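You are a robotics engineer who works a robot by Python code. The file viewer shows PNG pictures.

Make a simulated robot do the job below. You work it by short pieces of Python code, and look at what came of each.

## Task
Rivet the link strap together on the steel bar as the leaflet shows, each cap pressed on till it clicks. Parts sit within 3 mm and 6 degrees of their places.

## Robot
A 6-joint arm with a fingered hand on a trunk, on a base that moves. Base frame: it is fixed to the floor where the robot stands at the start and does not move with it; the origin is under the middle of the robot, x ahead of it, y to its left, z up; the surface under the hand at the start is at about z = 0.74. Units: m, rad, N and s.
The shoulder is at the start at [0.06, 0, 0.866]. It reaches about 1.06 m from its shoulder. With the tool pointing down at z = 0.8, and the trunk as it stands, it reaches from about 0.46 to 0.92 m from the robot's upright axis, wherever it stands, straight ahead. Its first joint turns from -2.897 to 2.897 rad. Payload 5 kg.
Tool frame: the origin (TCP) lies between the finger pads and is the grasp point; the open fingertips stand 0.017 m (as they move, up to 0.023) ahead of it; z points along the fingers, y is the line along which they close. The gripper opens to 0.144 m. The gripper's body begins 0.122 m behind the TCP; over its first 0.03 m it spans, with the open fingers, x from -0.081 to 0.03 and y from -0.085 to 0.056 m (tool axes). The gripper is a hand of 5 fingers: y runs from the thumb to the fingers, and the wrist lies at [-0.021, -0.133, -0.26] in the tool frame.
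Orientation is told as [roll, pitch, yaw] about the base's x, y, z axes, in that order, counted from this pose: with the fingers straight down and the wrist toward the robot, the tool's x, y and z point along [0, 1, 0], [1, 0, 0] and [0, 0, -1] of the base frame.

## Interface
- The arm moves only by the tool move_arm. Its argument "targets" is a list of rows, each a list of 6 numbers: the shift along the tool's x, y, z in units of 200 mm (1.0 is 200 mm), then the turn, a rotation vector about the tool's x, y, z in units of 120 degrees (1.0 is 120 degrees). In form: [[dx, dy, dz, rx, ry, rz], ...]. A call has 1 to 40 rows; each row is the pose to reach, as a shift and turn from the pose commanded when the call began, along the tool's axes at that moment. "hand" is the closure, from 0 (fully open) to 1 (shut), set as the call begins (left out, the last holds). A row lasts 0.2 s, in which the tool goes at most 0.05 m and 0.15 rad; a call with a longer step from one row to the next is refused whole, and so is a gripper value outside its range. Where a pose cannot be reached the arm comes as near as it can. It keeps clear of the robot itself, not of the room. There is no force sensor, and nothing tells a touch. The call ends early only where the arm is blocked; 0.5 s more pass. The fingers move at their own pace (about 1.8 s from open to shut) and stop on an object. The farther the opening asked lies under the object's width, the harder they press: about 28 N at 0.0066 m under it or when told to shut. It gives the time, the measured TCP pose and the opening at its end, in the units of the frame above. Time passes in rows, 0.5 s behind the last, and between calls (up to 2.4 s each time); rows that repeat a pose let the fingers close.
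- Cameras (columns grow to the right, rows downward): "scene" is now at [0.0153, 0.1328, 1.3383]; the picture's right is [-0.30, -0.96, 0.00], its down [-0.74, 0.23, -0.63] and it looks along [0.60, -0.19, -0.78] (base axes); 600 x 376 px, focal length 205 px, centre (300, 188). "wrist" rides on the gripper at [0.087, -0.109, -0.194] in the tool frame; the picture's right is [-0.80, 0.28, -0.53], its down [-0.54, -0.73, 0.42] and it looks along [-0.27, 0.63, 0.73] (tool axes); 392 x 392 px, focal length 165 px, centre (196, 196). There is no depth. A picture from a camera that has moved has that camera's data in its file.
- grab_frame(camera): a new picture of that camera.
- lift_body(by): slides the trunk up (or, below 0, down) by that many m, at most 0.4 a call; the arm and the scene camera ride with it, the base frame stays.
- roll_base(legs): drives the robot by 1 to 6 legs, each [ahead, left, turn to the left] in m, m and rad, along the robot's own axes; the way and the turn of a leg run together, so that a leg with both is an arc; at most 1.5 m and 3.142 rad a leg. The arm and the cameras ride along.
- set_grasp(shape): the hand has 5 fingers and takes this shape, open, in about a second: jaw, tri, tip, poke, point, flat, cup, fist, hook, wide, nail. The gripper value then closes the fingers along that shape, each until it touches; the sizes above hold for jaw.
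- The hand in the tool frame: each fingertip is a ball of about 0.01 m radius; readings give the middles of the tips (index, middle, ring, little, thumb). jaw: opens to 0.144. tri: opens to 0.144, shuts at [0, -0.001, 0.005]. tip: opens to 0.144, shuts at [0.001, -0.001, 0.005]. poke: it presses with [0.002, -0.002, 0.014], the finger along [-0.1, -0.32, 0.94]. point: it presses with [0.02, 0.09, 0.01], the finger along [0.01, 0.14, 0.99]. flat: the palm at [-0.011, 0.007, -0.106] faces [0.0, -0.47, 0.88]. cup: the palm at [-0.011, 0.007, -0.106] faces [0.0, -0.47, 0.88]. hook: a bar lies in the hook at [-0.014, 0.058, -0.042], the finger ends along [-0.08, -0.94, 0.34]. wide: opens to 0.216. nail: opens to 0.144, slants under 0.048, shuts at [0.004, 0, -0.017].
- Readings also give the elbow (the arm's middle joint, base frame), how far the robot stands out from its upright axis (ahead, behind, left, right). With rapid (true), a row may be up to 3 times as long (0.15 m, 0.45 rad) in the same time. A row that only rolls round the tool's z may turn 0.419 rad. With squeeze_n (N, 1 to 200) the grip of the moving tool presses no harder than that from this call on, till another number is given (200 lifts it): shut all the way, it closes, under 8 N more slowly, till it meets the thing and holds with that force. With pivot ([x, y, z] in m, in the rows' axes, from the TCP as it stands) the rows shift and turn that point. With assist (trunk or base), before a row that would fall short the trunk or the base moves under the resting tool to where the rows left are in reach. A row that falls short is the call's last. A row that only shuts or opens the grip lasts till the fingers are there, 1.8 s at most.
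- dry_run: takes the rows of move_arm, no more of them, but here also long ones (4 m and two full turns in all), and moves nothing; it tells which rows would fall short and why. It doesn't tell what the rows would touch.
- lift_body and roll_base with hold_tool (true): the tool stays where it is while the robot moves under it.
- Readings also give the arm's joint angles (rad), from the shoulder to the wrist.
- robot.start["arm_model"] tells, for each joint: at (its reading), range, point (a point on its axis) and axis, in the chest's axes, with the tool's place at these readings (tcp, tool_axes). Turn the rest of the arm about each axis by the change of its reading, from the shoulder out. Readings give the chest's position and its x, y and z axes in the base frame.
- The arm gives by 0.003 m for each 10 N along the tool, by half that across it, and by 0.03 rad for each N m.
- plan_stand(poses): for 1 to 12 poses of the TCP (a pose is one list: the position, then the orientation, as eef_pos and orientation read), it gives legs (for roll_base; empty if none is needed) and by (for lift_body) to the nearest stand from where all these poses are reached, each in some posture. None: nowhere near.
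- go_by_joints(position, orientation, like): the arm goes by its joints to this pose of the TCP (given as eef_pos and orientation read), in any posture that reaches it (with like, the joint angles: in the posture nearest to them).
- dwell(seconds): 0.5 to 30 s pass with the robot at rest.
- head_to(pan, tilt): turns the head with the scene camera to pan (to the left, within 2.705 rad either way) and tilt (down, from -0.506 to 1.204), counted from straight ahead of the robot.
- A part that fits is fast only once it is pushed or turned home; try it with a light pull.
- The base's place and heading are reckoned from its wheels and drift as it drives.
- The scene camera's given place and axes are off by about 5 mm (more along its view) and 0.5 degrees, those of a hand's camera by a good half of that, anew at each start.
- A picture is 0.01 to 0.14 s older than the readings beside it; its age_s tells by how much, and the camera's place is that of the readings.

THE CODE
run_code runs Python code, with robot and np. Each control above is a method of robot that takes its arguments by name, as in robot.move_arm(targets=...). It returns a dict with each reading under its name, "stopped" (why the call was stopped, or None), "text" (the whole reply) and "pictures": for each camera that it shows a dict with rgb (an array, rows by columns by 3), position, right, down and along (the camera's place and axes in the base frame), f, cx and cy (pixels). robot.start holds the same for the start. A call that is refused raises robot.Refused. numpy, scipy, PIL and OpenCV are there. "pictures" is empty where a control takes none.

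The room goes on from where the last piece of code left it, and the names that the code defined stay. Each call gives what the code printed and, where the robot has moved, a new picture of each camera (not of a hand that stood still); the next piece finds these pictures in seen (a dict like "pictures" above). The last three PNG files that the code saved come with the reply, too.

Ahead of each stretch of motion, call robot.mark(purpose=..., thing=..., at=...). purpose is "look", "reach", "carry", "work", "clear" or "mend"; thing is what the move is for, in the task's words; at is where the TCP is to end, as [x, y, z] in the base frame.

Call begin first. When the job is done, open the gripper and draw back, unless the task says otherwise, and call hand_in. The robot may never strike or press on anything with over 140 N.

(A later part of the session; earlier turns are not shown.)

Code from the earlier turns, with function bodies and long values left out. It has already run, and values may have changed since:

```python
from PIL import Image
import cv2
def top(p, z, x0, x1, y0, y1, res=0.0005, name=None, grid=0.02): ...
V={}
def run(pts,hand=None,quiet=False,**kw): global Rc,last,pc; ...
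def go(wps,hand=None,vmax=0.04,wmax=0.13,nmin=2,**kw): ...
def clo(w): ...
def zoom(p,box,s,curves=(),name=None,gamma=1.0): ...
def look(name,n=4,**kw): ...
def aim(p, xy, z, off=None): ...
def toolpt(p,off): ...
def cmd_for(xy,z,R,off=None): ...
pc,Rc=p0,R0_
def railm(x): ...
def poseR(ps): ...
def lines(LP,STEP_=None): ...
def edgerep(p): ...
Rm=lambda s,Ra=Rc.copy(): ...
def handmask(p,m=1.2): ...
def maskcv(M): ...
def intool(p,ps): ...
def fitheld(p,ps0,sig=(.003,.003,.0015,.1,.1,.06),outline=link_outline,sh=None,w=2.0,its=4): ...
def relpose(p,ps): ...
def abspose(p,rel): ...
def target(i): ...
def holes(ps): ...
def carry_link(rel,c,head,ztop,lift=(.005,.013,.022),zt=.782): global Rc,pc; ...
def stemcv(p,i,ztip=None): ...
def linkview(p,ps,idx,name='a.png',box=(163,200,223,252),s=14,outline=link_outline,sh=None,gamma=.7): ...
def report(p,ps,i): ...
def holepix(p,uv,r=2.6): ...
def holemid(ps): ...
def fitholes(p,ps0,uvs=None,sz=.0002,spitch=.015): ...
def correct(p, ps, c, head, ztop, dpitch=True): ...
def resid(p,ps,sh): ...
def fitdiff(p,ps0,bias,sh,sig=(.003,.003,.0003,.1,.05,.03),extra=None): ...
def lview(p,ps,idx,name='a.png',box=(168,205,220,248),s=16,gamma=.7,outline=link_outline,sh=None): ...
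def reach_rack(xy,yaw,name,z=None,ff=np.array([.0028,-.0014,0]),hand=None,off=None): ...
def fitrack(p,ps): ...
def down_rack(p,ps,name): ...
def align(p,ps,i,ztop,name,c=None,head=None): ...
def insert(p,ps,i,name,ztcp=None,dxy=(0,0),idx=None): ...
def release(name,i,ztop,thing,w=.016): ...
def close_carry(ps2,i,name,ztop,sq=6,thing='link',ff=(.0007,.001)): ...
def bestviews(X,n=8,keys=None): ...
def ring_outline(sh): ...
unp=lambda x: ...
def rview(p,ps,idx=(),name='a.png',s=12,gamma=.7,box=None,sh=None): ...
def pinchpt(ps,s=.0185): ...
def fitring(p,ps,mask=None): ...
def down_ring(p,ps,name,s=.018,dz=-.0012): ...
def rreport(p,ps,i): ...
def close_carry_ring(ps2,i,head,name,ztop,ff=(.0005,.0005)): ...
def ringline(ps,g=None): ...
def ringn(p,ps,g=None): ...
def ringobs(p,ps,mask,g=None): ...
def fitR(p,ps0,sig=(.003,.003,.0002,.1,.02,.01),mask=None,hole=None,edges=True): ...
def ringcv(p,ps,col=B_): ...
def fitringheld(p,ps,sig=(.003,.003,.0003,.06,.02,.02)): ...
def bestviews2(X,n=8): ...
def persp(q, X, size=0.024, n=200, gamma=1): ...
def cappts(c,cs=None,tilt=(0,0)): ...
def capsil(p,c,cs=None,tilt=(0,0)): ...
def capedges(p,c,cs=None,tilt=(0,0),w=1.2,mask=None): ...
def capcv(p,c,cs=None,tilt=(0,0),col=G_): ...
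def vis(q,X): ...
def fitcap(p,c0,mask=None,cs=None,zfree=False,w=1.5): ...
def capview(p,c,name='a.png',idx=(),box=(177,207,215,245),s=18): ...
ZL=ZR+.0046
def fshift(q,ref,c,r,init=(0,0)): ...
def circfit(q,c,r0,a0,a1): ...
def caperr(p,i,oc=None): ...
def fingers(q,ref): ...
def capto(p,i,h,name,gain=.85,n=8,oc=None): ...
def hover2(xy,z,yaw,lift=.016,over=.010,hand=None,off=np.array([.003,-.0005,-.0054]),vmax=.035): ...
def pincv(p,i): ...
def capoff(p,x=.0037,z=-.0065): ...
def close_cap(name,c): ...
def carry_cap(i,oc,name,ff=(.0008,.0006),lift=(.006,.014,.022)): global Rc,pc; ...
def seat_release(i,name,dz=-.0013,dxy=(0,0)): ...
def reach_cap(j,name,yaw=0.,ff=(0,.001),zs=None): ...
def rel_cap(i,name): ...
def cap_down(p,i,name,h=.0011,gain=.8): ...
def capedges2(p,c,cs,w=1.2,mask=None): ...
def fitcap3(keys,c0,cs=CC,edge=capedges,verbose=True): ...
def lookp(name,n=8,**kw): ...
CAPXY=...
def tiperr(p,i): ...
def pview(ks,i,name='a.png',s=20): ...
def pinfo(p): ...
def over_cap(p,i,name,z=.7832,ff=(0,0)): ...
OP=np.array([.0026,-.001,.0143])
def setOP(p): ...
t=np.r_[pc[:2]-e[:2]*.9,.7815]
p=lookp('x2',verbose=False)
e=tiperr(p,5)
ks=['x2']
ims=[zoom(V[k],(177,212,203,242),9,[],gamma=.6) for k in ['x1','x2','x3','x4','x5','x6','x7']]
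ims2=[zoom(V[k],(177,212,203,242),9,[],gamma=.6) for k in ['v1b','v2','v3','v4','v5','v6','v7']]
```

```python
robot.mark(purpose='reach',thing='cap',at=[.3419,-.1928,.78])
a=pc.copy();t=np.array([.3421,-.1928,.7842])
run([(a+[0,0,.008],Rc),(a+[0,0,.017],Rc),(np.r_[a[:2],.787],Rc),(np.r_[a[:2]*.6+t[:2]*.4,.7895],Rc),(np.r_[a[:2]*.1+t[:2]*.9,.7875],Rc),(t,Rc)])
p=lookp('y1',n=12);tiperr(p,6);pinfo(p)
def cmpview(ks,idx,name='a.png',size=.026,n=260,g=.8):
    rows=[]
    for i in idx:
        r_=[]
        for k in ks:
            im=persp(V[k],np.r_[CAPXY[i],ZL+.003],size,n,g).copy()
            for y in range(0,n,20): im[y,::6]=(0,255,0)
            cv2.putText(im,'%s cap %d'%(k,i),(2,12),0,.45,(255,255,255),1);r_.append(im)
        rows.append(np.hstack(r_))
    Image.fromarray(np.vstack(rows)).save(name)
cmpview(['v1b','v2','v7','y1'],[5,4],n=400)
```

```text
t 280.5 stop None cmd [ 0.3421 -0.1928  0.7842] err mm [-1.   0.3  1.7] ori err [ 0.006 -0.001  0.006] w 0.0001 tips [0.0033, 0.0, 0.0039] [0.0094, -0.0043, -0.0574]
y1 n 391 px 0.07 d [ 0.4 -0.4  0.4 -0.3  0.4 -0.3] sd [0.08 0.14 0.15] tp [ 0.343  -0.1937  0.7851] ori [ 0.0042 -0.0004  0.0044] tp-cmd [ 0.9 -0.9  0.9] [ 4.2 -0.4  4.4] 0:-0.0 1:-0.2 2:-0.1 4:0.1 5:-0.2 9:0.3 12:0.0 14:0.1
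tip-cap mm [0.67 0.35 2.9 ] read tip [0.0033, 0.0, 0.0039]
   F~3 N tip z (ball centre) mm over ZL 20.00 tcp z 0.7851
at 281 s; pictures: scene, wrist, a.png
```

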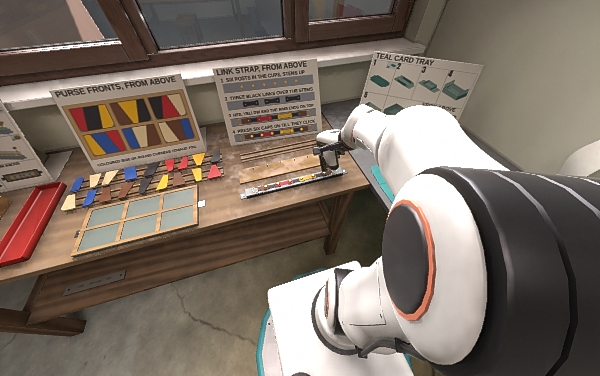

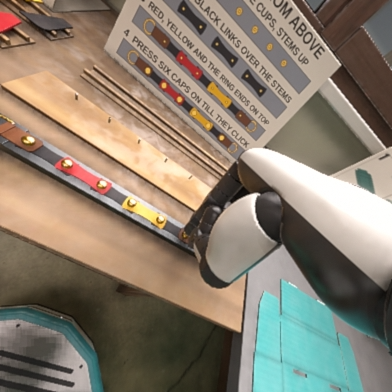

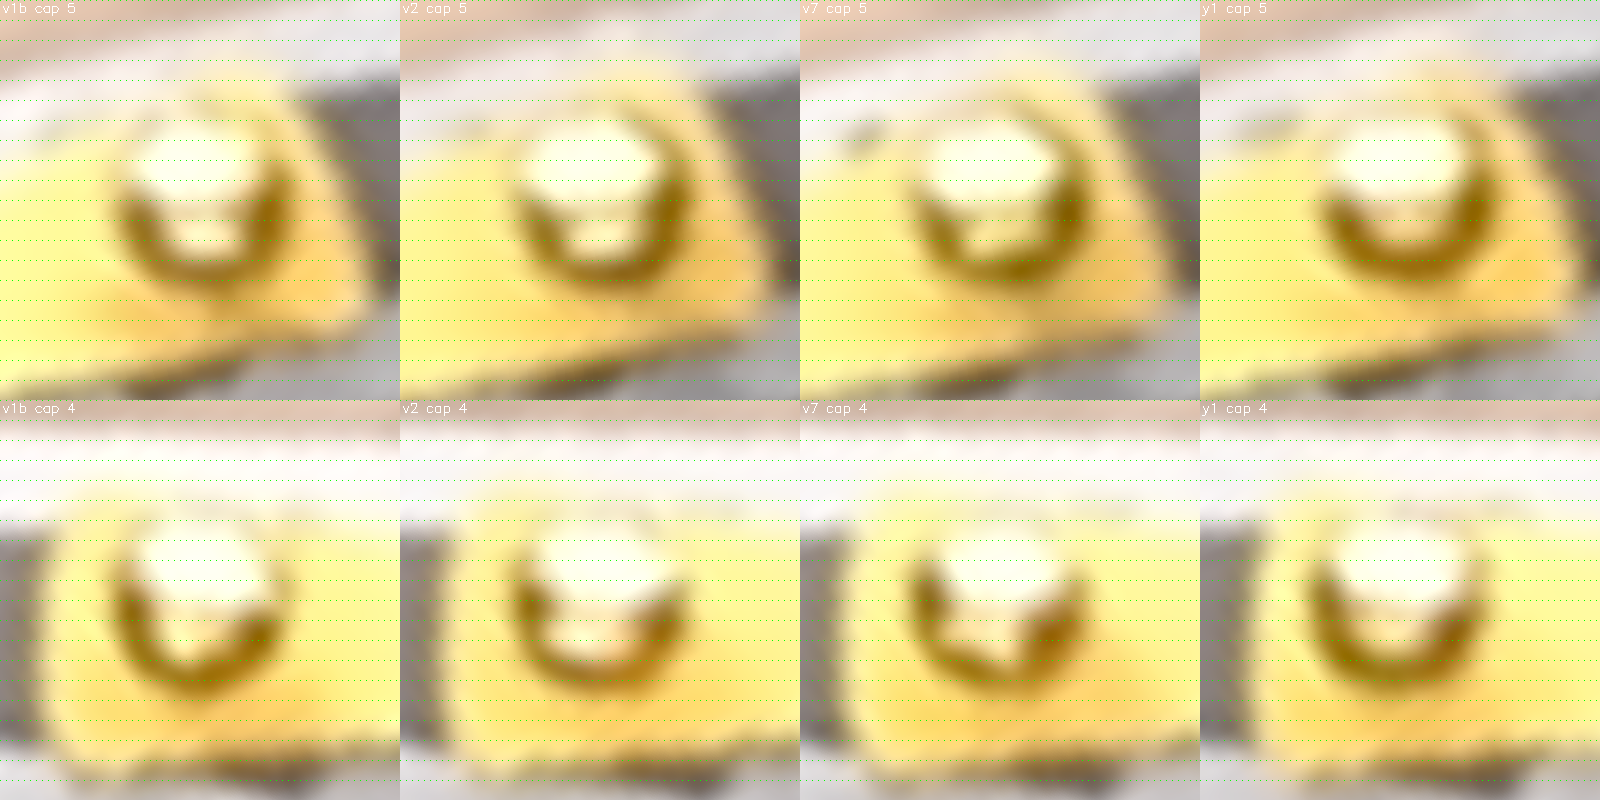

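```python
robot.mark(purpose='reach',thing='cap',at=[.3437,-.195,.7555])
run([(pc+[.0005,-.0005,.008],Rc),(np.array([.3432,-.1938,.801]),Rc)],quiet=True)
r=robot.set_grasp(shape='nail');last=r;print(r['width'],r['fingertips'])
t=cmd_for(CAPXY[6]+[-.0003,.0008],.7665,Rc,np.array([.0036,-.0024,-.0062]))
pts=[(np.r_[t[:2],z],Rc) for z in(.8005,.800,.7995,.799,.798,.797,.794,.788,.779,.771,.7665)]
run(pts,hand=clo(.016),squeeze_n=5)
p=look('z1',n=10);cf=fitcap(p,np.r_[CAPXY[6],ZL+.0005]);capview(p,np.r_[CAPXY[6],ZL+.0005]);
```

```text
0.1398 [[0.0002, 0.08, 0.004], [-0.0127, -0.0049, -0.0658], [-0.0351, -0.0101, -0.078], [-0.0522, -0.0113, -0.0872], [-0.0001, -0.0794, 0.0037]]
t 287.1 stop None cmd [ 0.3434 -0.1942  0.7665] err mm [-1.4  0.4  0. ] ori err [-0.     0.003  0.004] w 0.0167 tips [0.0034, 0.0182, -0.0159] [0.0036, -0.0184, -0.0178]
z1 n 356 px 0.07 d [ 0.1 -0.5  0.9 -0.4 -0.6  1.2] sd [0.08 0.14 0.14] tp [ 0.3434 -0.1955  0.7651] ori [0.0008 0.001  0.004 ] tp-cmd [ 0.  -1.3 -1.4] [0.8 1.  4. ] 0:0.0 1:-0.1 2:-0.0 4:0.2 5:-0.1 9:-0.1 12:0.1 14:0.1
cap [ 0.3429 -0.1911  0.7618] n 12 rms 0.31 in tool [ 0.0044 -0.0005  0.0033]
at 287 s; pictures: scene, wrist, a.png
```

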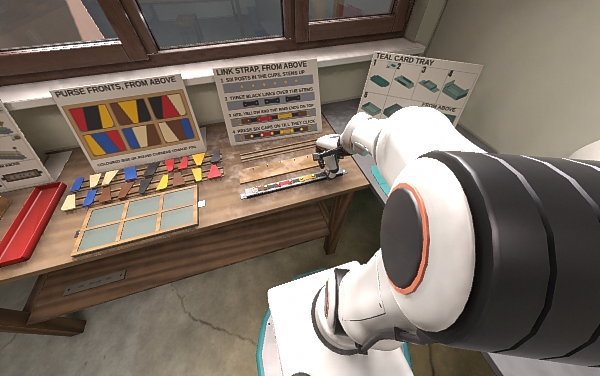

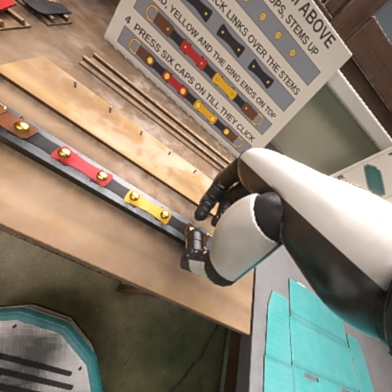

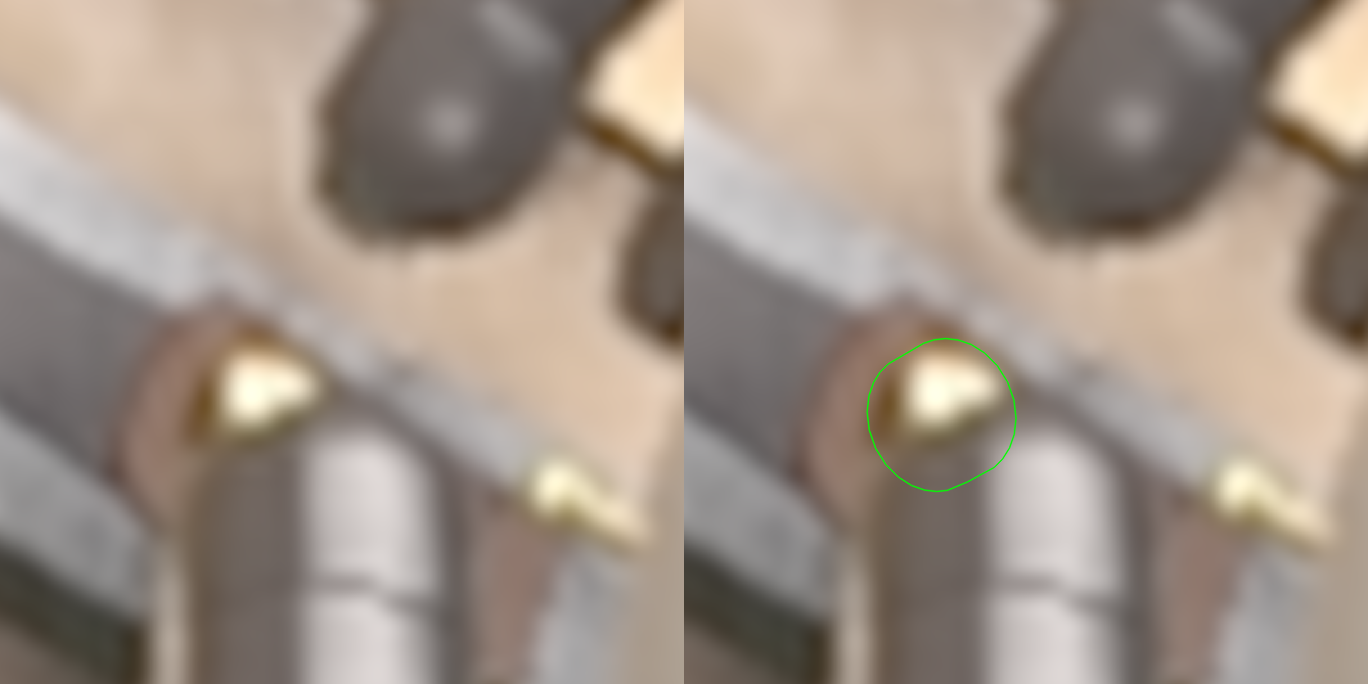

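```python
OQ=np.array([.0035,-.0022,-.0062])
def down_on(p,i,name,z=.7562):
    t=aim(p,CAPXY[i],z,OQ);go([(np.r_[t[:2],t[2]+.005],Rc),(t,Rc)],vmax=.005)
    q=look(name,n=10);print('cap in tool',q['tR'].T@(np.r_[CAPXY[i],ZL]-q['tp']));return q
p=down_on(p,6,'z2')
cmpview(['u8','z2'],[6,5,4],n=400)
```

```text
t 288.4 stop None cmd [ 0.3435 -0.1936  0.7576] err mm [-0.9 -1.  -0.2] ori err [-0.002  0.001  0.004] w 0.0167 tips [0.0034, 0.0182, -0.0159] [0.0036, -0.0184, -0.0178]
z2 n 341 px 0.07 d [ 0.9  0.1 -0.1  2.4 -2.2  0. ] sd [0.08 0.14 0.14] tp [ 0.3437 -0.1954  0.7569] ori [0.0001 0.0004 0.0043] tp-cmd [ 0.2 -1.9 -0.8] [0.1 0.4 4.3] 0:0.0 1:-0.1 2:-0.0 4:0.2 5:-0.2 9:-0.0 12:0.1 14:0.1
cap in tool [ 0.004  -0.0024 -0.0044]
at 288 s; pictures: scene, wrist, a.png
```

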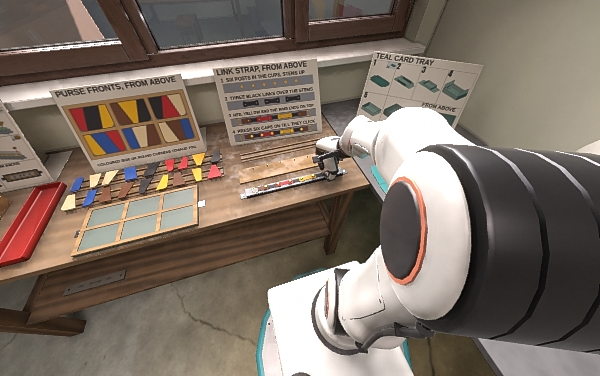

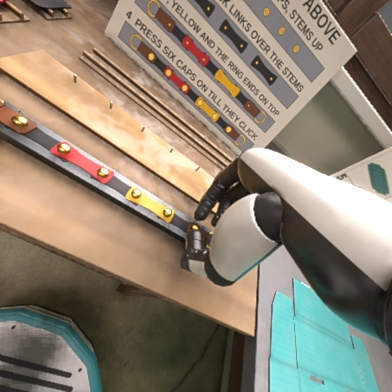

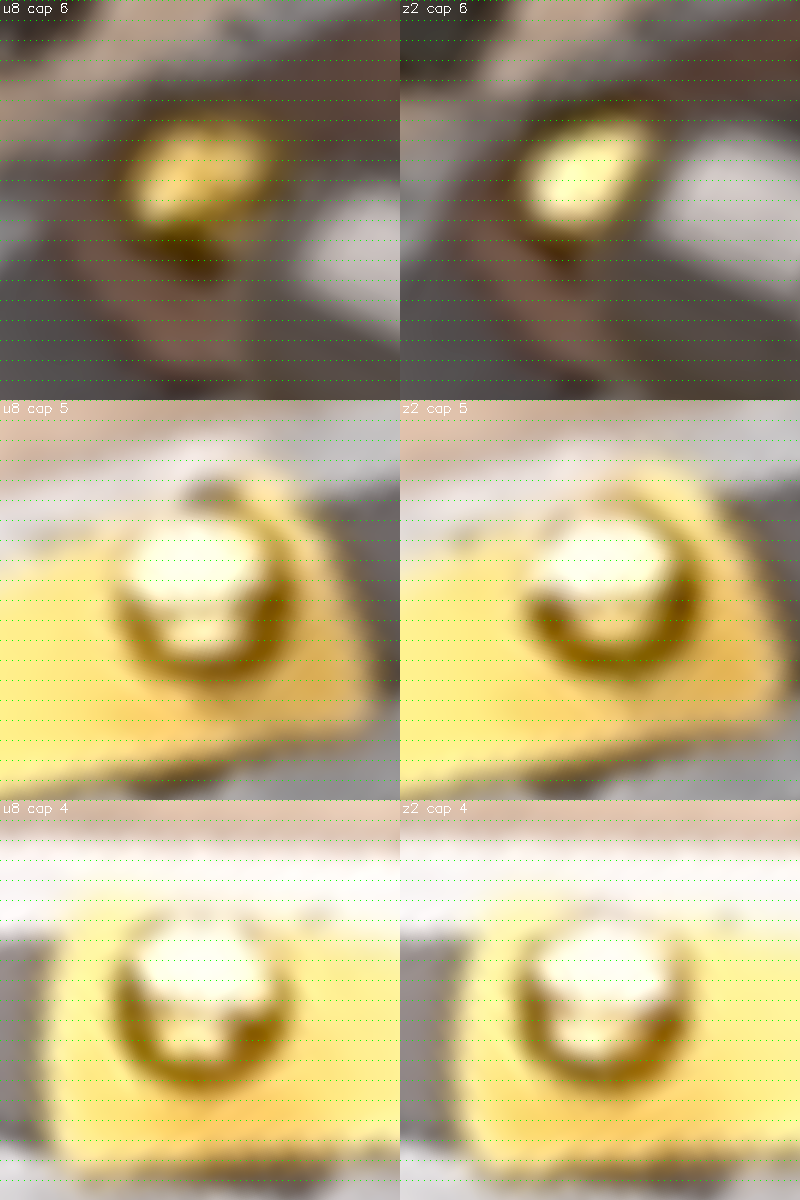

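```python
robot.mark(purpose='work',thing='cap',at=[float(pc[0]),float(pc[1]),0.760])
t=pc+[0,.0003,-.0008]
r=run([(t,Rc)]*3,hand=1,squeeze_n=5);p=look('z3',n=8,verbose=False);fingers(p,V['p4']);print(p['tp'])
assert .0012<r['width']<.0075
run([(pc+[0,0,.0015],Rc),(pc+[0,0,.0032],Rc)]);p=look('z4',n=8,verbose=False);fingers(p,V['z3']);print(p['tp'])
def pullview(ks,i,name='a.png'):
    rows=[]
    for k in ks:
        y=CAPXY[i][1];im=top(V[k],ZL,.318,.366,y-.05,y+.075,.0001,None,.005).copy()
        for x in (.325,.330,.335,.340,.345,.350,.355): im[int(round((.366-x)/.0001)),::8]=(0,255,0)
        rows.append(((im/255.)**.75*255).astype(np.uint8))
    Image.fromarray(np.vstack(rows)).save(name)
pullview(['z2','z3','z4'],6)
```

```text
t 290.3 stop None cmd [ 0.3435 -0.1933  0.7568] err mm [-0.5 -1.1  0.1] ori err [-0.002  0.001  0.004] w 0.0048 tips [0.0049, 0.0124, -0.0159] [0.0029, -0.015, -0.018]
index mm [ 0.61 -0.23] thumb mm [-0.14  0.32]
[ 0.3441 -0.1952  0.7564]
t 291.0 stop None cmd [ 0.3435 -0.1933  0.76  ] err mm [-1.5 -1.3  0.1] ori err [-0.     0.001  0.004] w 0.0048 tips [0.0049, 0.0124, -0.0159] [0.0029, -0.015, -0.018]
index mm [-0.02  0.04] thumb mm [ 0.03 -0.03]
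[ 0.3437 -0.1945  0.7597]
at 295 s; pictures: scene, wrist, a.png
```

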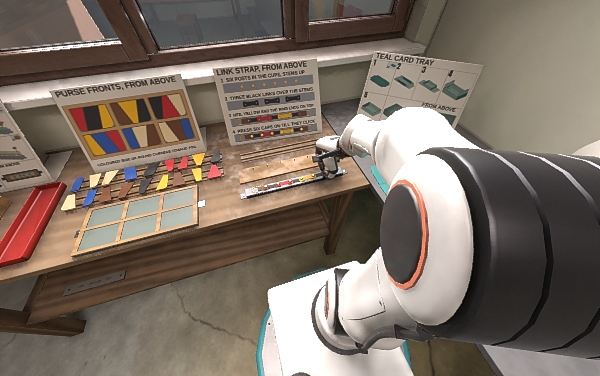

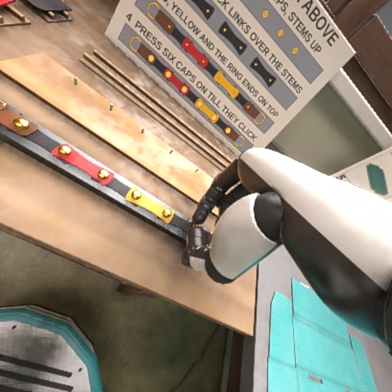

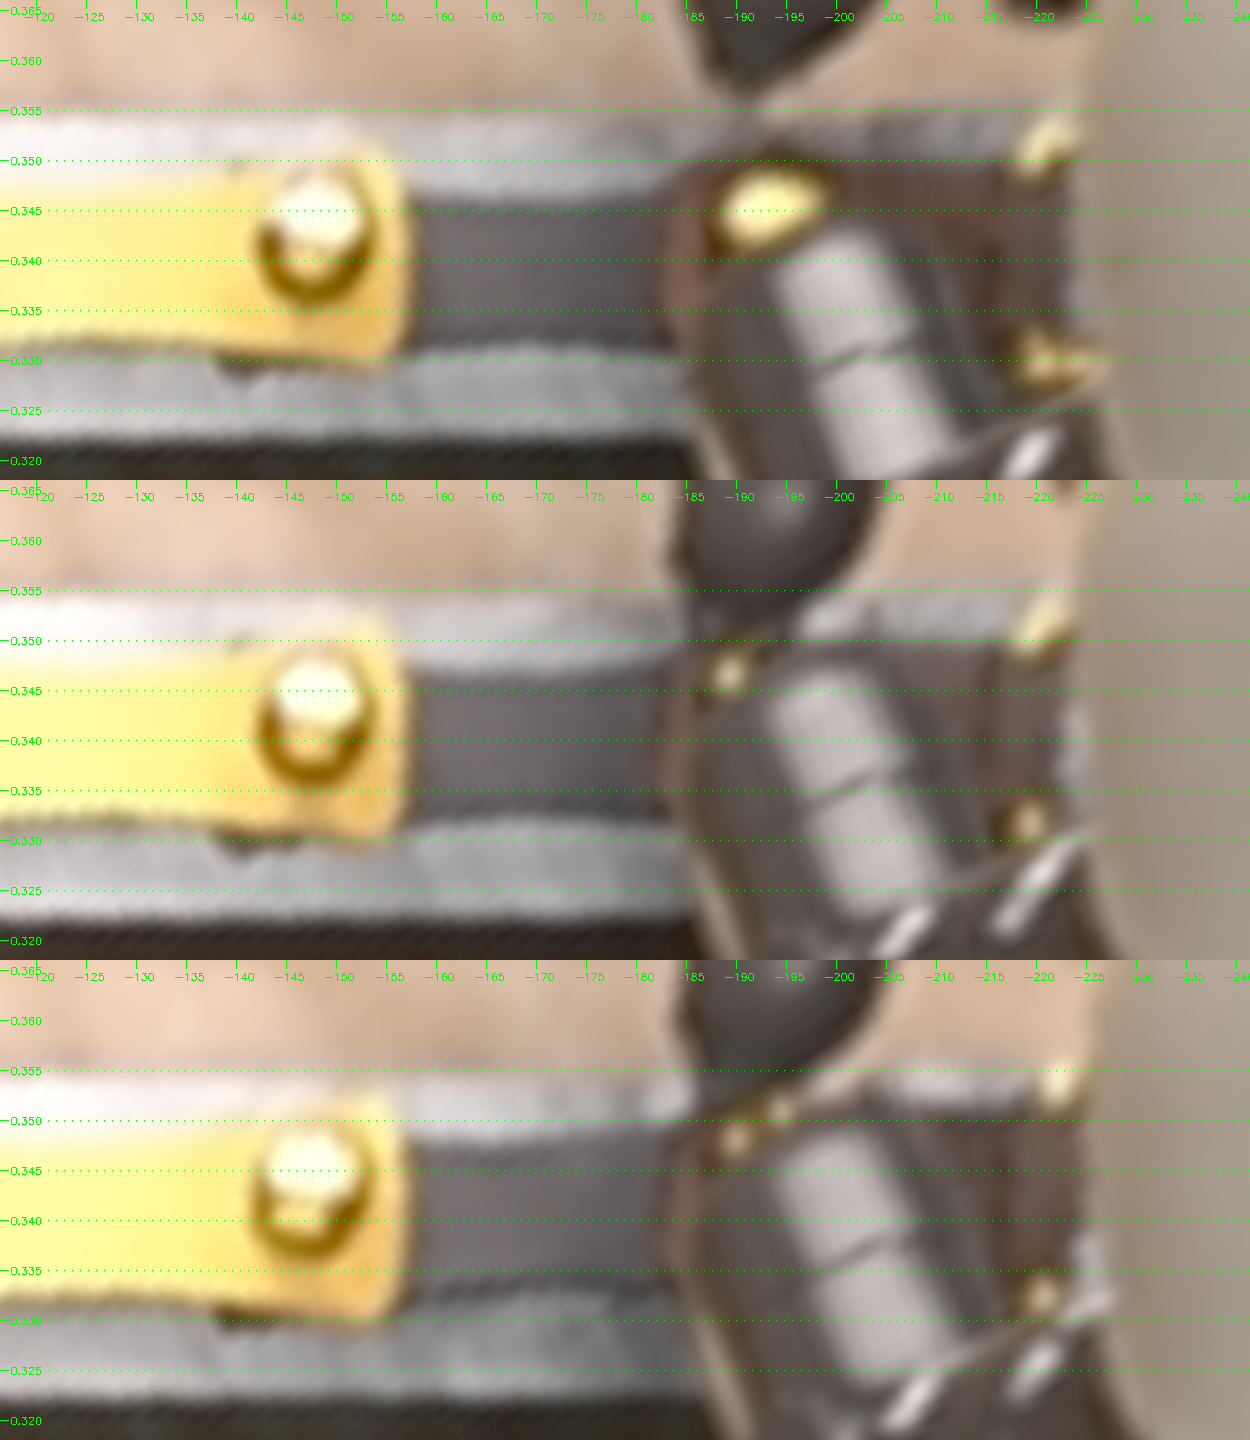

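```python
run([(pc+[0,-.0002,-.0017],Rc),(pc+[0,-.0002,-.0034],Rc)]);p=look('z5',n=6,verbose=False);fingers(p,V['z3']);print(p['tp'])
robot.mark(purpose='clear',thing='cap',at=[float(v) for v in pc+[0,0,.012]])
run([(pc,Rc)],hand=clo(.016));p=look('z6',n=8,verbose=False);print(p['tp'])
pullview(['z2','z5','z6'],6)
```

```text
t 295.6 stop None cmd [ 0.3435 -0.1935  0.7566] err mm [-0.6 -0.1  0.1] ori err [-0.002  0.001  0.004] w 0.0048 tips [0.0049, 0.0124, -0.0159] [0.0029, -0.015, -0.018]
index mm [-0.21  0.02] thumb mm [ 0.03 -0.08]
[ 0.3442 -0.1952  0.7563]
t 297.2 stop None cmd [ 0.3435 -0.1935  0.7566] err mm [-0.6  0.1  0.2] ori err [-0.     0.001  0.004] w 0.0163 tips [0.0034, 0.0189, -0.0156] [0.0037, -0.0201, -0.0185]
[ 0.3442 -0.195   0.7563]
at 297 s; pictures: scene, wrist, a.png
```

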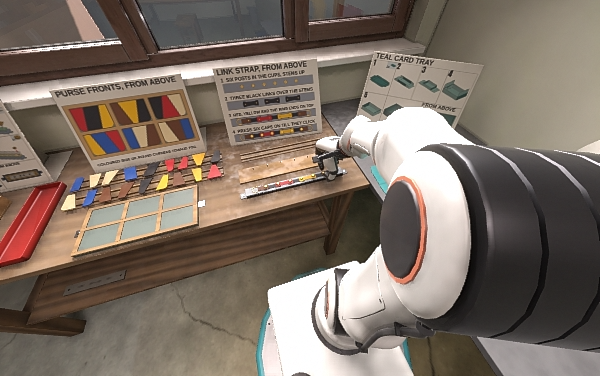

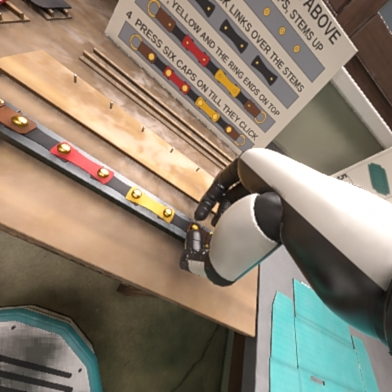

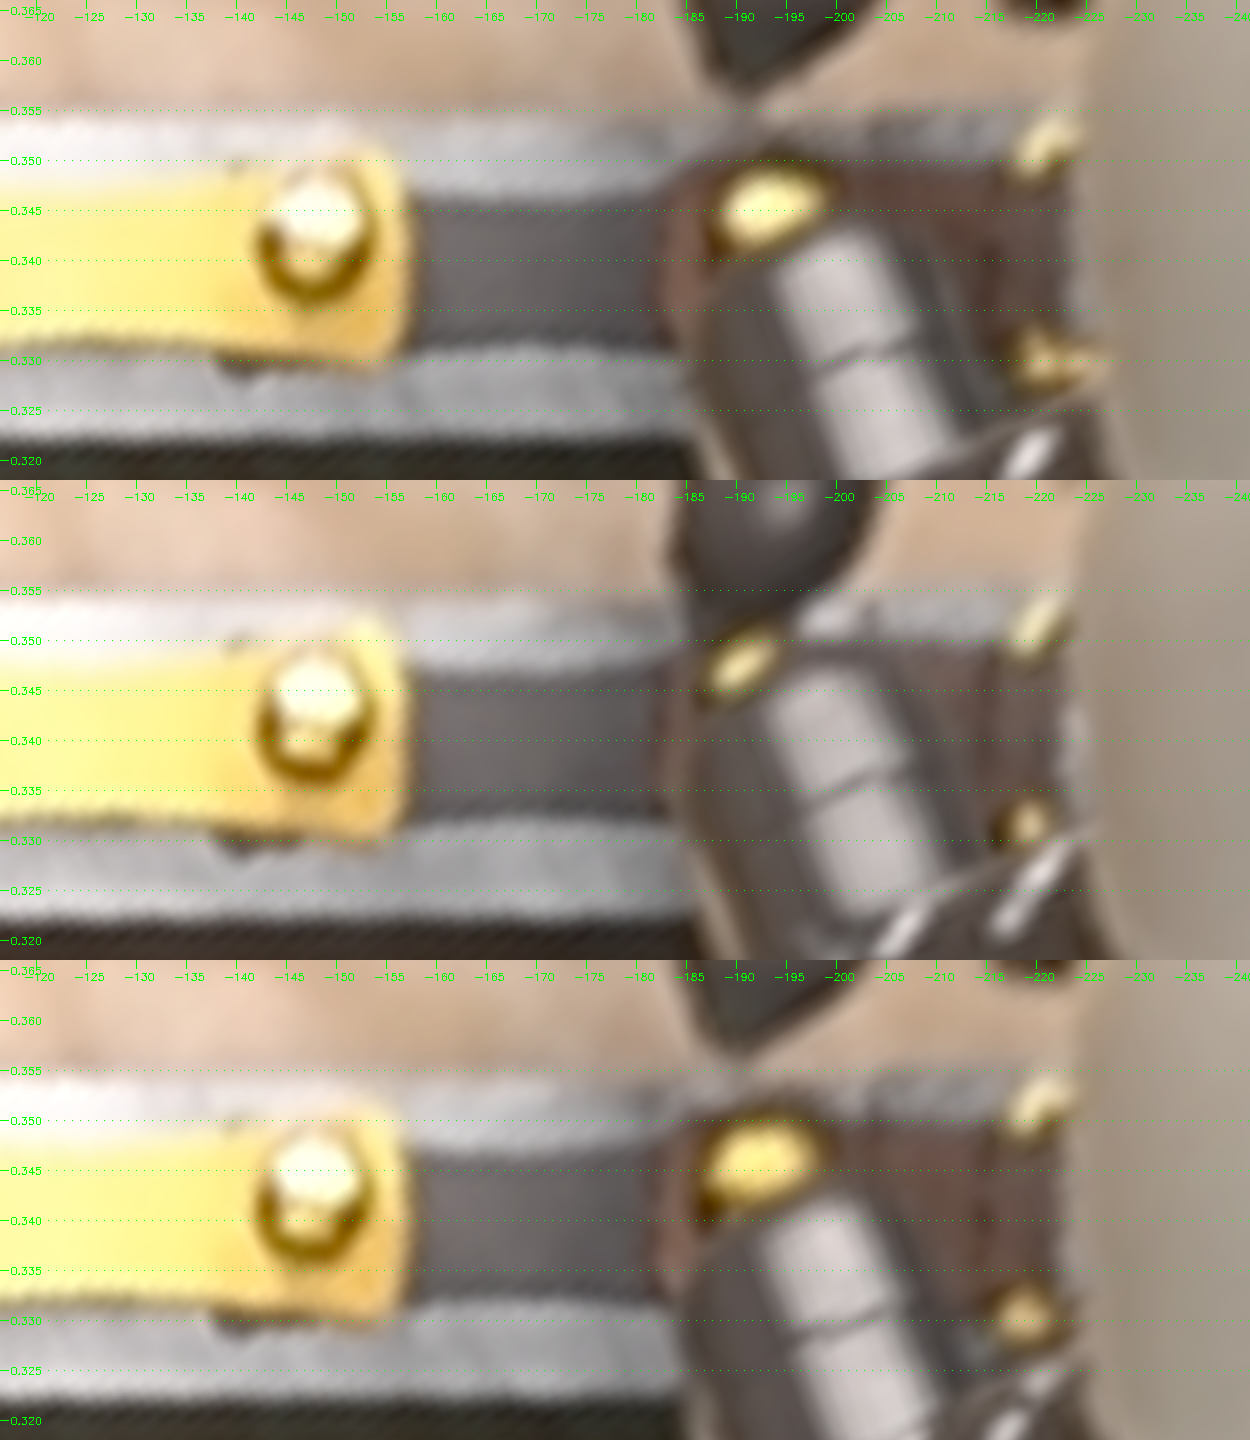

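```python
def goto_cap(p,i,name,z=.7645):
    t=aim(p,CAPXY[i],z,OQ);a=pc.copy();robot.mark(purpose='reach',thing='cap',at=[float(t[0]),float(t[1]),.756])
    run([(a+[0,0,.007],Rc),(np.r_[a[:2]*.9+t[:2]*.1,.769],Rc),(np.r_[a[:2]*.45+t[:2]*.55,.771],Rc),(np.r_[a[:2]*.05+t[:2]*.95,.768],Rc),(t,Rc)],quiet=True)
    q=look(name+'1',n=6,verbose=False);return down_on(q,i,name+'2')
def pull(p,i,name,dz=.0028):
    robot.mark(purpose='work',thing='cap',at=[float(pc[0]),float(pc[1]),0.759])
    e=aim(p,CAPXY[i],.7562,OQ)-pc;t=pc+np.clip(e,-.0008,.0008)*[.6,.6,1]
    r=run([(t,Rc)]*3,hand=1,squeeze_n=5,quiet=True);q=look(name+'3',n=8,verbose=False);fingers(q,V['p4']);print(q['tp'],r['width'])
    assert .0012<r['width']<.0075
    run([(pc+[0,0,dz/2],Rc),(pc+[0,0,dz],Rc)],quiet=True);q=look(name+'4',n=8,verbose=False);fingers(q,V[name+'3']);print(q['tp'])
    pullview([name+'2',name+'3',name+'4'],i);return q
def setback(p,i,name):
    e=V[name+'3']['tp']-p['tp'];t=pc+[e[0]*.5,e[1]*.5,0];t[2]=V[name+'3']['pc'][2]-.0002
    run([((pc+t)/2,Rc),(t,Rc)],quiet=True);q=look(name+'5',n=4,verbose=False);print(q['tp'])
    robot.mark(purpose='clear',thing='cap',at=[float(v) for v in pc+[0,0,.012]])
    run([(pc,Rc)],hand=clo(.016),quiet=True);q=look(name+'6',n=8,verbose=False);pullview([name+'2',name+'6'],i,'b.png');return q
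p=goto_cap(p,5,'A');p=pull(p,5,'A')
```

```text
t 299.7 stop None cmd [ 0.3418 -0.1485  0.7567] err mm [0.3 0.3 0.3] ori err [-0.002  0.001  0.004] w 0.0163 tips [0.0034, 0.0189, -0.0156] [0.0037, -0.0201, -0.0185]
A2 n 394 px 0.07 d [-1.6  0.1  0.2  0.3  1.9  1.4] sd [0.07 0.12 0.14] tp [ 0.3427 -0.1495  0.7564] ori [0.     0.001  0.0048] tp-cmd [ 0.9 -1.  -0.3] [0.  1.  4.8] 0:0.1 1:-0.1 2:0.0 4:0.3 5:-0.1 8:-0.2 9:-0.0 12:0.1 14:0.1
cap in tool [ 0.0032 -0.0026 -0.0049]
index mm [ 0.15 -1.39] thumb mm [-0.58  0.39]
[ 0.3422 -0.1497  0.7559] 0.0028
index mm [-0.1  -0.02] thumb mm [-0.04  0.05]
[ 0.3424 -0.1499  0.7588]
at 303 s; pictures: scene, wrist, a.png
```

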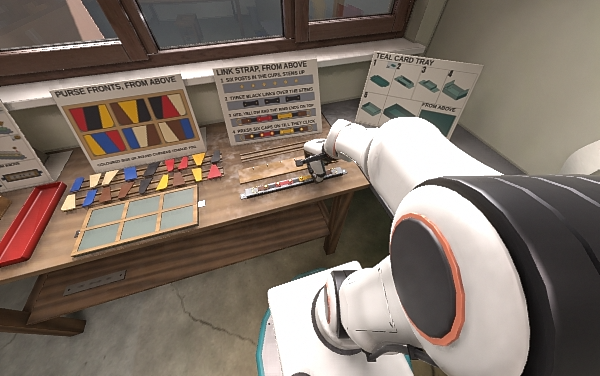

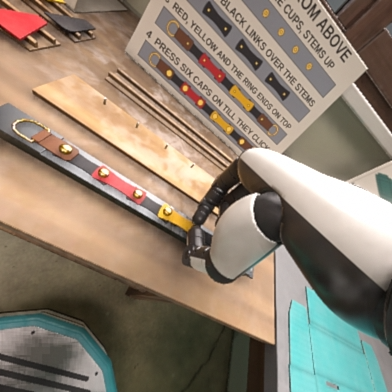

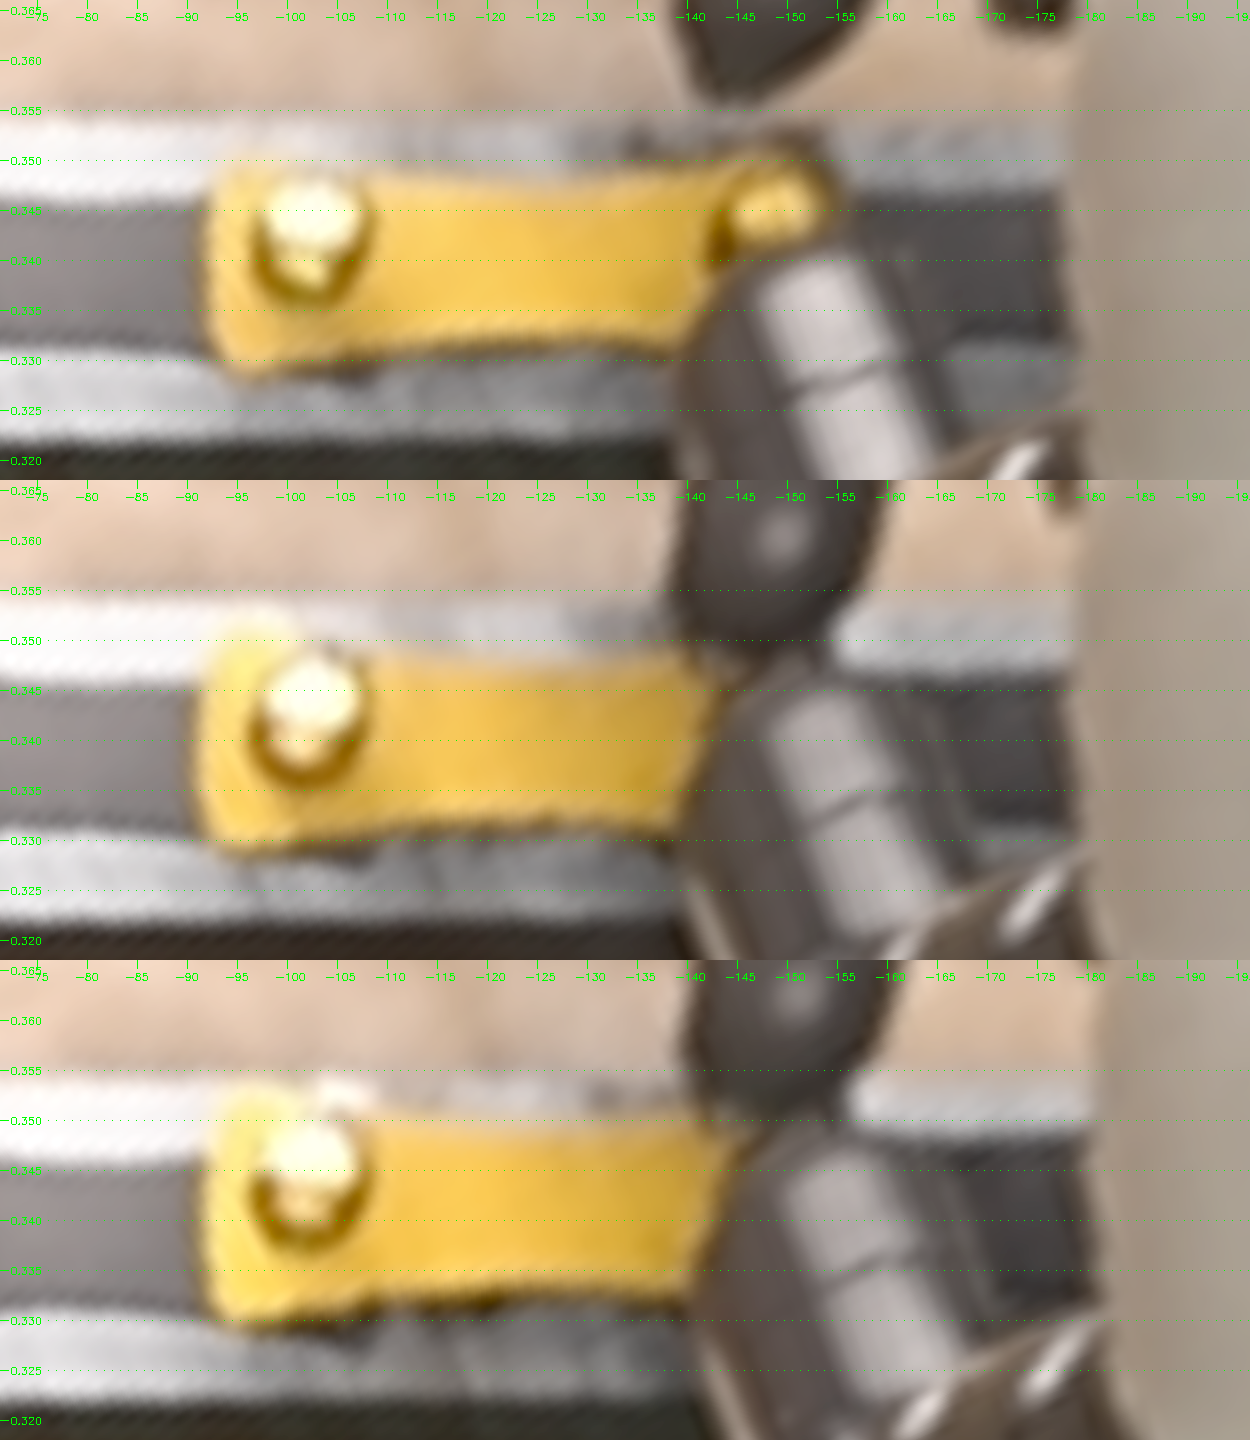

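```python
p=setback(p,5,'A')
```

```text
[ 0.3422 -0.1504  0.756 ]
at 305 s; pictures: scene, wrist, b.png
```

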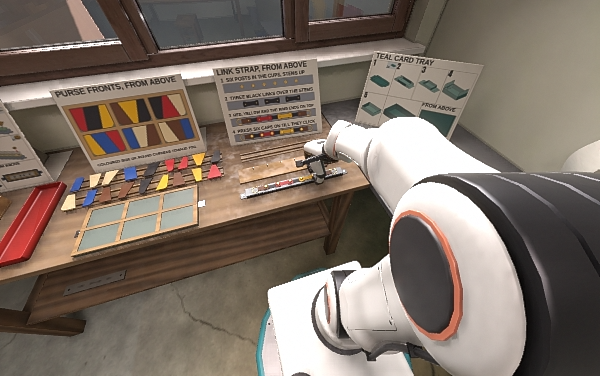

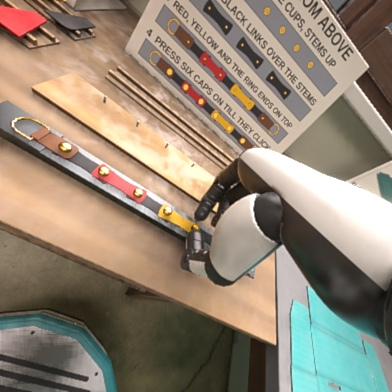

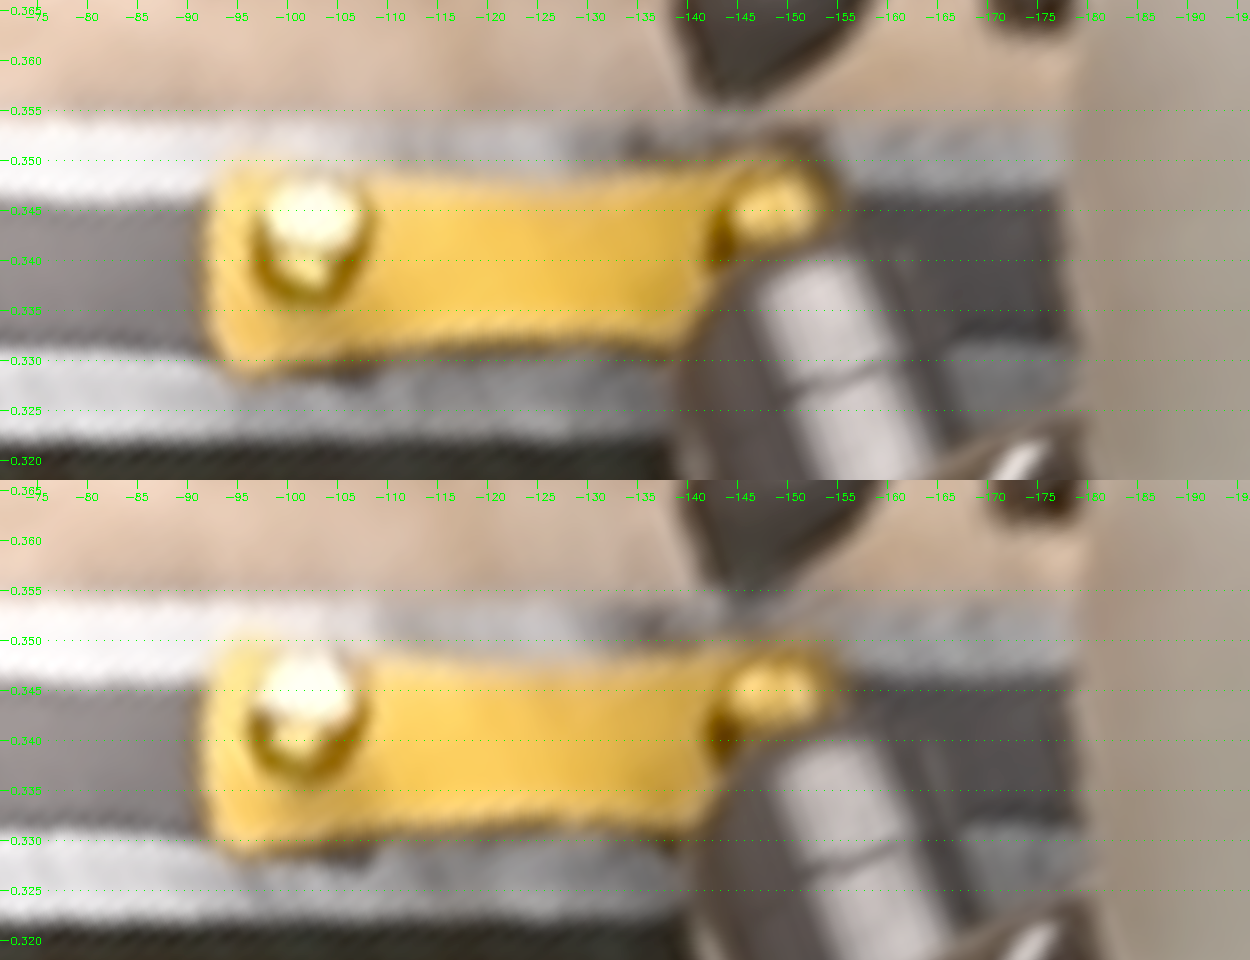

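```python
OP=np.array([.0028,-.0002,.0143])
t=cmd_for(CAPXY[4]+[-.0007,.0012],.799,Rc,OP);a=pc.copy()
robot.mark(purpose='reach',thing='cap',at=[float(t[0]),float(t[1]),0.78])
run([(a+[0,0,.008],Rc),(np.r_[a[:2]*.85+t[:2]*.15,.778],Rc),(np.r_[a[:2]*.35+t[:2]*.65,.792],Rc),(t,Rc)],squeeze_n=200,quiet=True)
r=robot.set_grasp(shape='poke');last=r
run([(np.r_[t[:2],z],Rc) for z in (.795,.790,.786,.7845)])
p=lookp('B1',n=8);tiperr(p,4);pinfo(p);pview(['B1'],4,s=25)
```

```text
t 308.9 stop None cmd [ 0.3397 -0.1029  0.7845] err mm [-0.1 -1.5 -0.9] ori err [0.001 0.    0.002] w 0.0 tips [0.0041, 0.0006, 0.0048] [0.0075, -0.0041, -0.0586]
B1 n 438 px 0.07 d [ 0.2  0.3  0.2  0.8 -0.9  0.1] sd [0.06 0.1  0.15] tp [ 0.3399 -0.1041  0.7835] ori [0.0008 0.0017 0.0041] tp-cmd [ 0.2 -1.2 -1. ] [0.8 1.7 4.1] 0:0.1 1:-0.1 2:0.1 4:0.3 5:-0.2 6:-0.3 8:-0.1 9:-0.0 10:-0.1 12:0.1 14:0.2
tip-cap mm [-0.51  0.04  1.26] read tip [0.0041, 0.0006, 0.0048]
   F~-3 N tip z (ball centre) mm over ZL 17.46 tcp z 0.7835
at 309 s; pictures: scene, wrist, a.png
```

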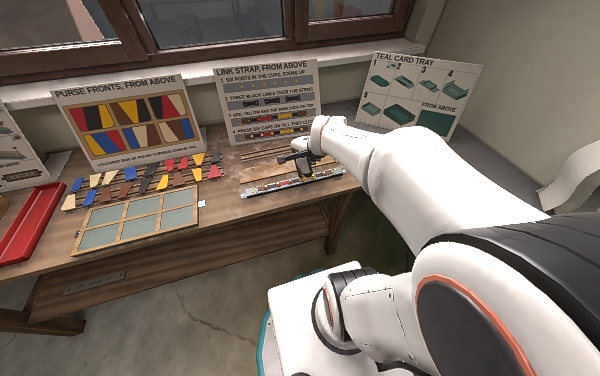

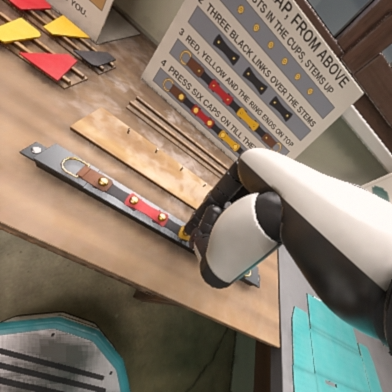

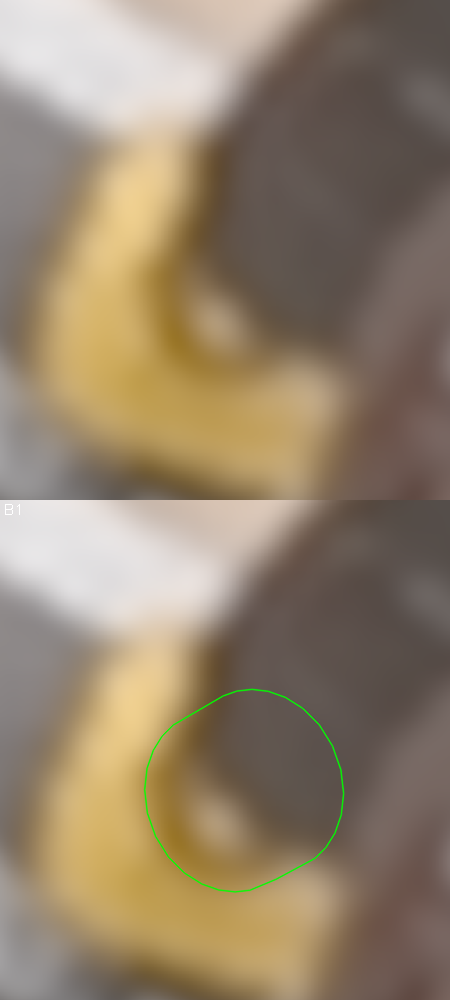

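```python
def press(p,i,name,zb=.7655,comp=-.0016):
    e=toolpt(p,OP)[:2]-CAPXY[i]-[-.0008,0];xy=pc[:2]-np.where(np.abs(e)>.0005,e*.8,0)
    robot.mark(purpose='work',thing='cap',at=[float(xy[0]),float(xy[1]),0.777])
    pts=[(np.r_[xy,.7828],Rc)]+[(np.r_[xy[0]+comp*max(0,.779-z)/(.779-zb),xy[1],z],Rc) for z in (.7795,.775,.770,zb)]
    run(pts);q=lookp(name,n=6,verbose=False);pinfo(q);tiperr(q,i);print('   ball-cap xy mm',((toolpt(q,q['r']['fingertips'][0])[:2]-CAPXY[i])*1e3).round(1));return q
p=press(p,4,'B2');pview(['B1','B2'],4,s=20)
```

```text
t 310.4 stop None cmd [ 0.3381 -0.1029  0.7655] err mm [ 4.3 -0.9 14. ] ori err [ 0.001 -0.018  0.   ] w 0.0 tips [0.003, -0.0005, 0.0037] [0.0076, -0.0047, -0.0586]
   F~39 N tip z (ball centre) mm over ZL 12.19 tcp z 0.7771
tip-cap mm [ 2.26 -0.59 -5.11] read tip [0.003, -0.0005, 0.0037]
   ball-cap xy mm [ 1.8 -0.4]
at 312 s; pictures: scene, wrist, a.png
```

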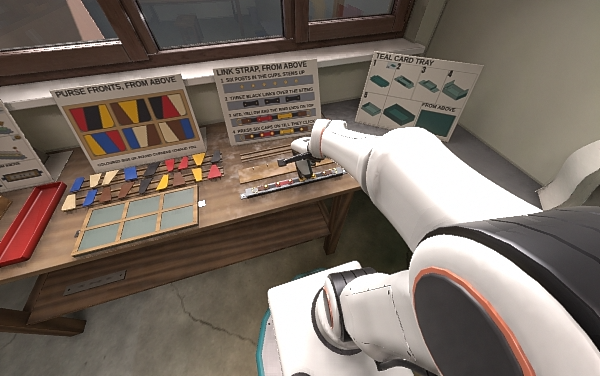

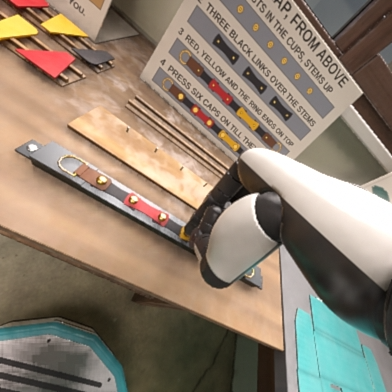

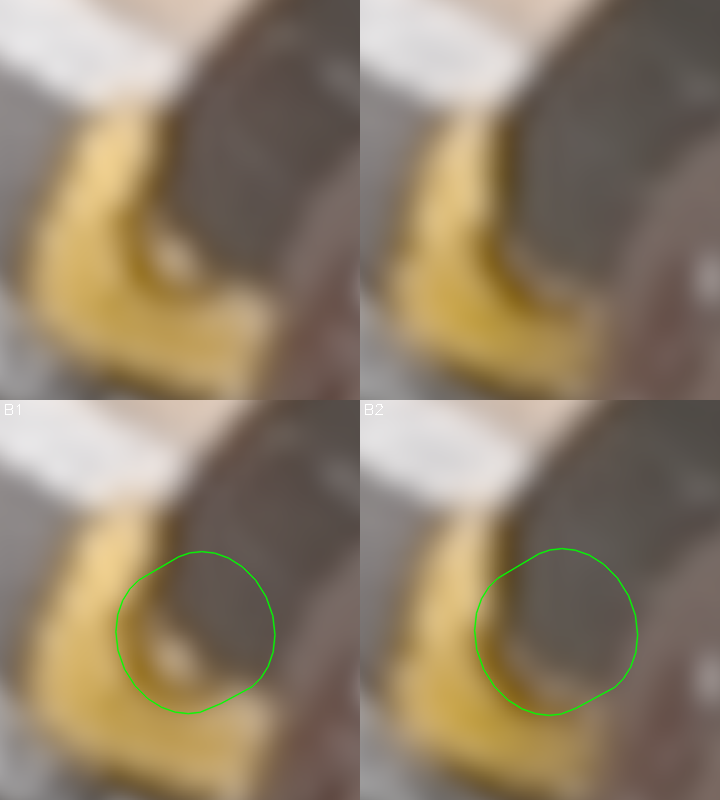

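```python
def next_cap(i,name,ff=(-.0010,.0009)):
    t=cmd_for(CAPXY[i]+ff,.7848,Rc,OP);a=pc.copy()
    robot.mark(purpose='reach',thing='cap',at=[float(t[0]),float(t[1]),0.78])
    run([(a+[.0008,0,.009],Rc),(np.array([a[0]+.0016,a[1],.784]),Rc),(np.r_[t[0],a[1]*.8+t[1]*.2,.790],Rc),(np.r_[t[0],a[1]*.35+t[1]*.65,.7905],Rc),(np.r_[t[0],a[1]*.03+t[1]*.97,.788],Rc),(t,Rc)],quiet=True)
    q=lookp(name,n=6,verbose=False);e=tiperr(q,i);assert np.hypot(*e[:2])<.003;return q
p=next_cap(3,'C1');p=press(p,3,'C2');pview(['C1','C2'],3,s=20)
```

```text
tip-cap mm [-1.46  0.72  2.1 ] read tip [0.0029, 0.0001, 0.0044]
t 314.6 stop None cmd [ 0.3385 -0.0597  0.7655] err mm [ 3.9 -0.2 14.8] ori err [ 0.    -0.02   0.003] w 0.0 tips [0.003, -0.001, 0.0041] [0.0075, -0.0049, -0.0586]
   F~43 N tip z (ball centre) mm over ZL 13.13 tcp z 0.7785
tip-cap mm [ 1.67  0.84 -3.75] read tip [0.003, -0.001, 0.0041]
   ball-cap xy mm [0.7 1. ]
at 315 s; pictures: scene, wrist, a.png
```

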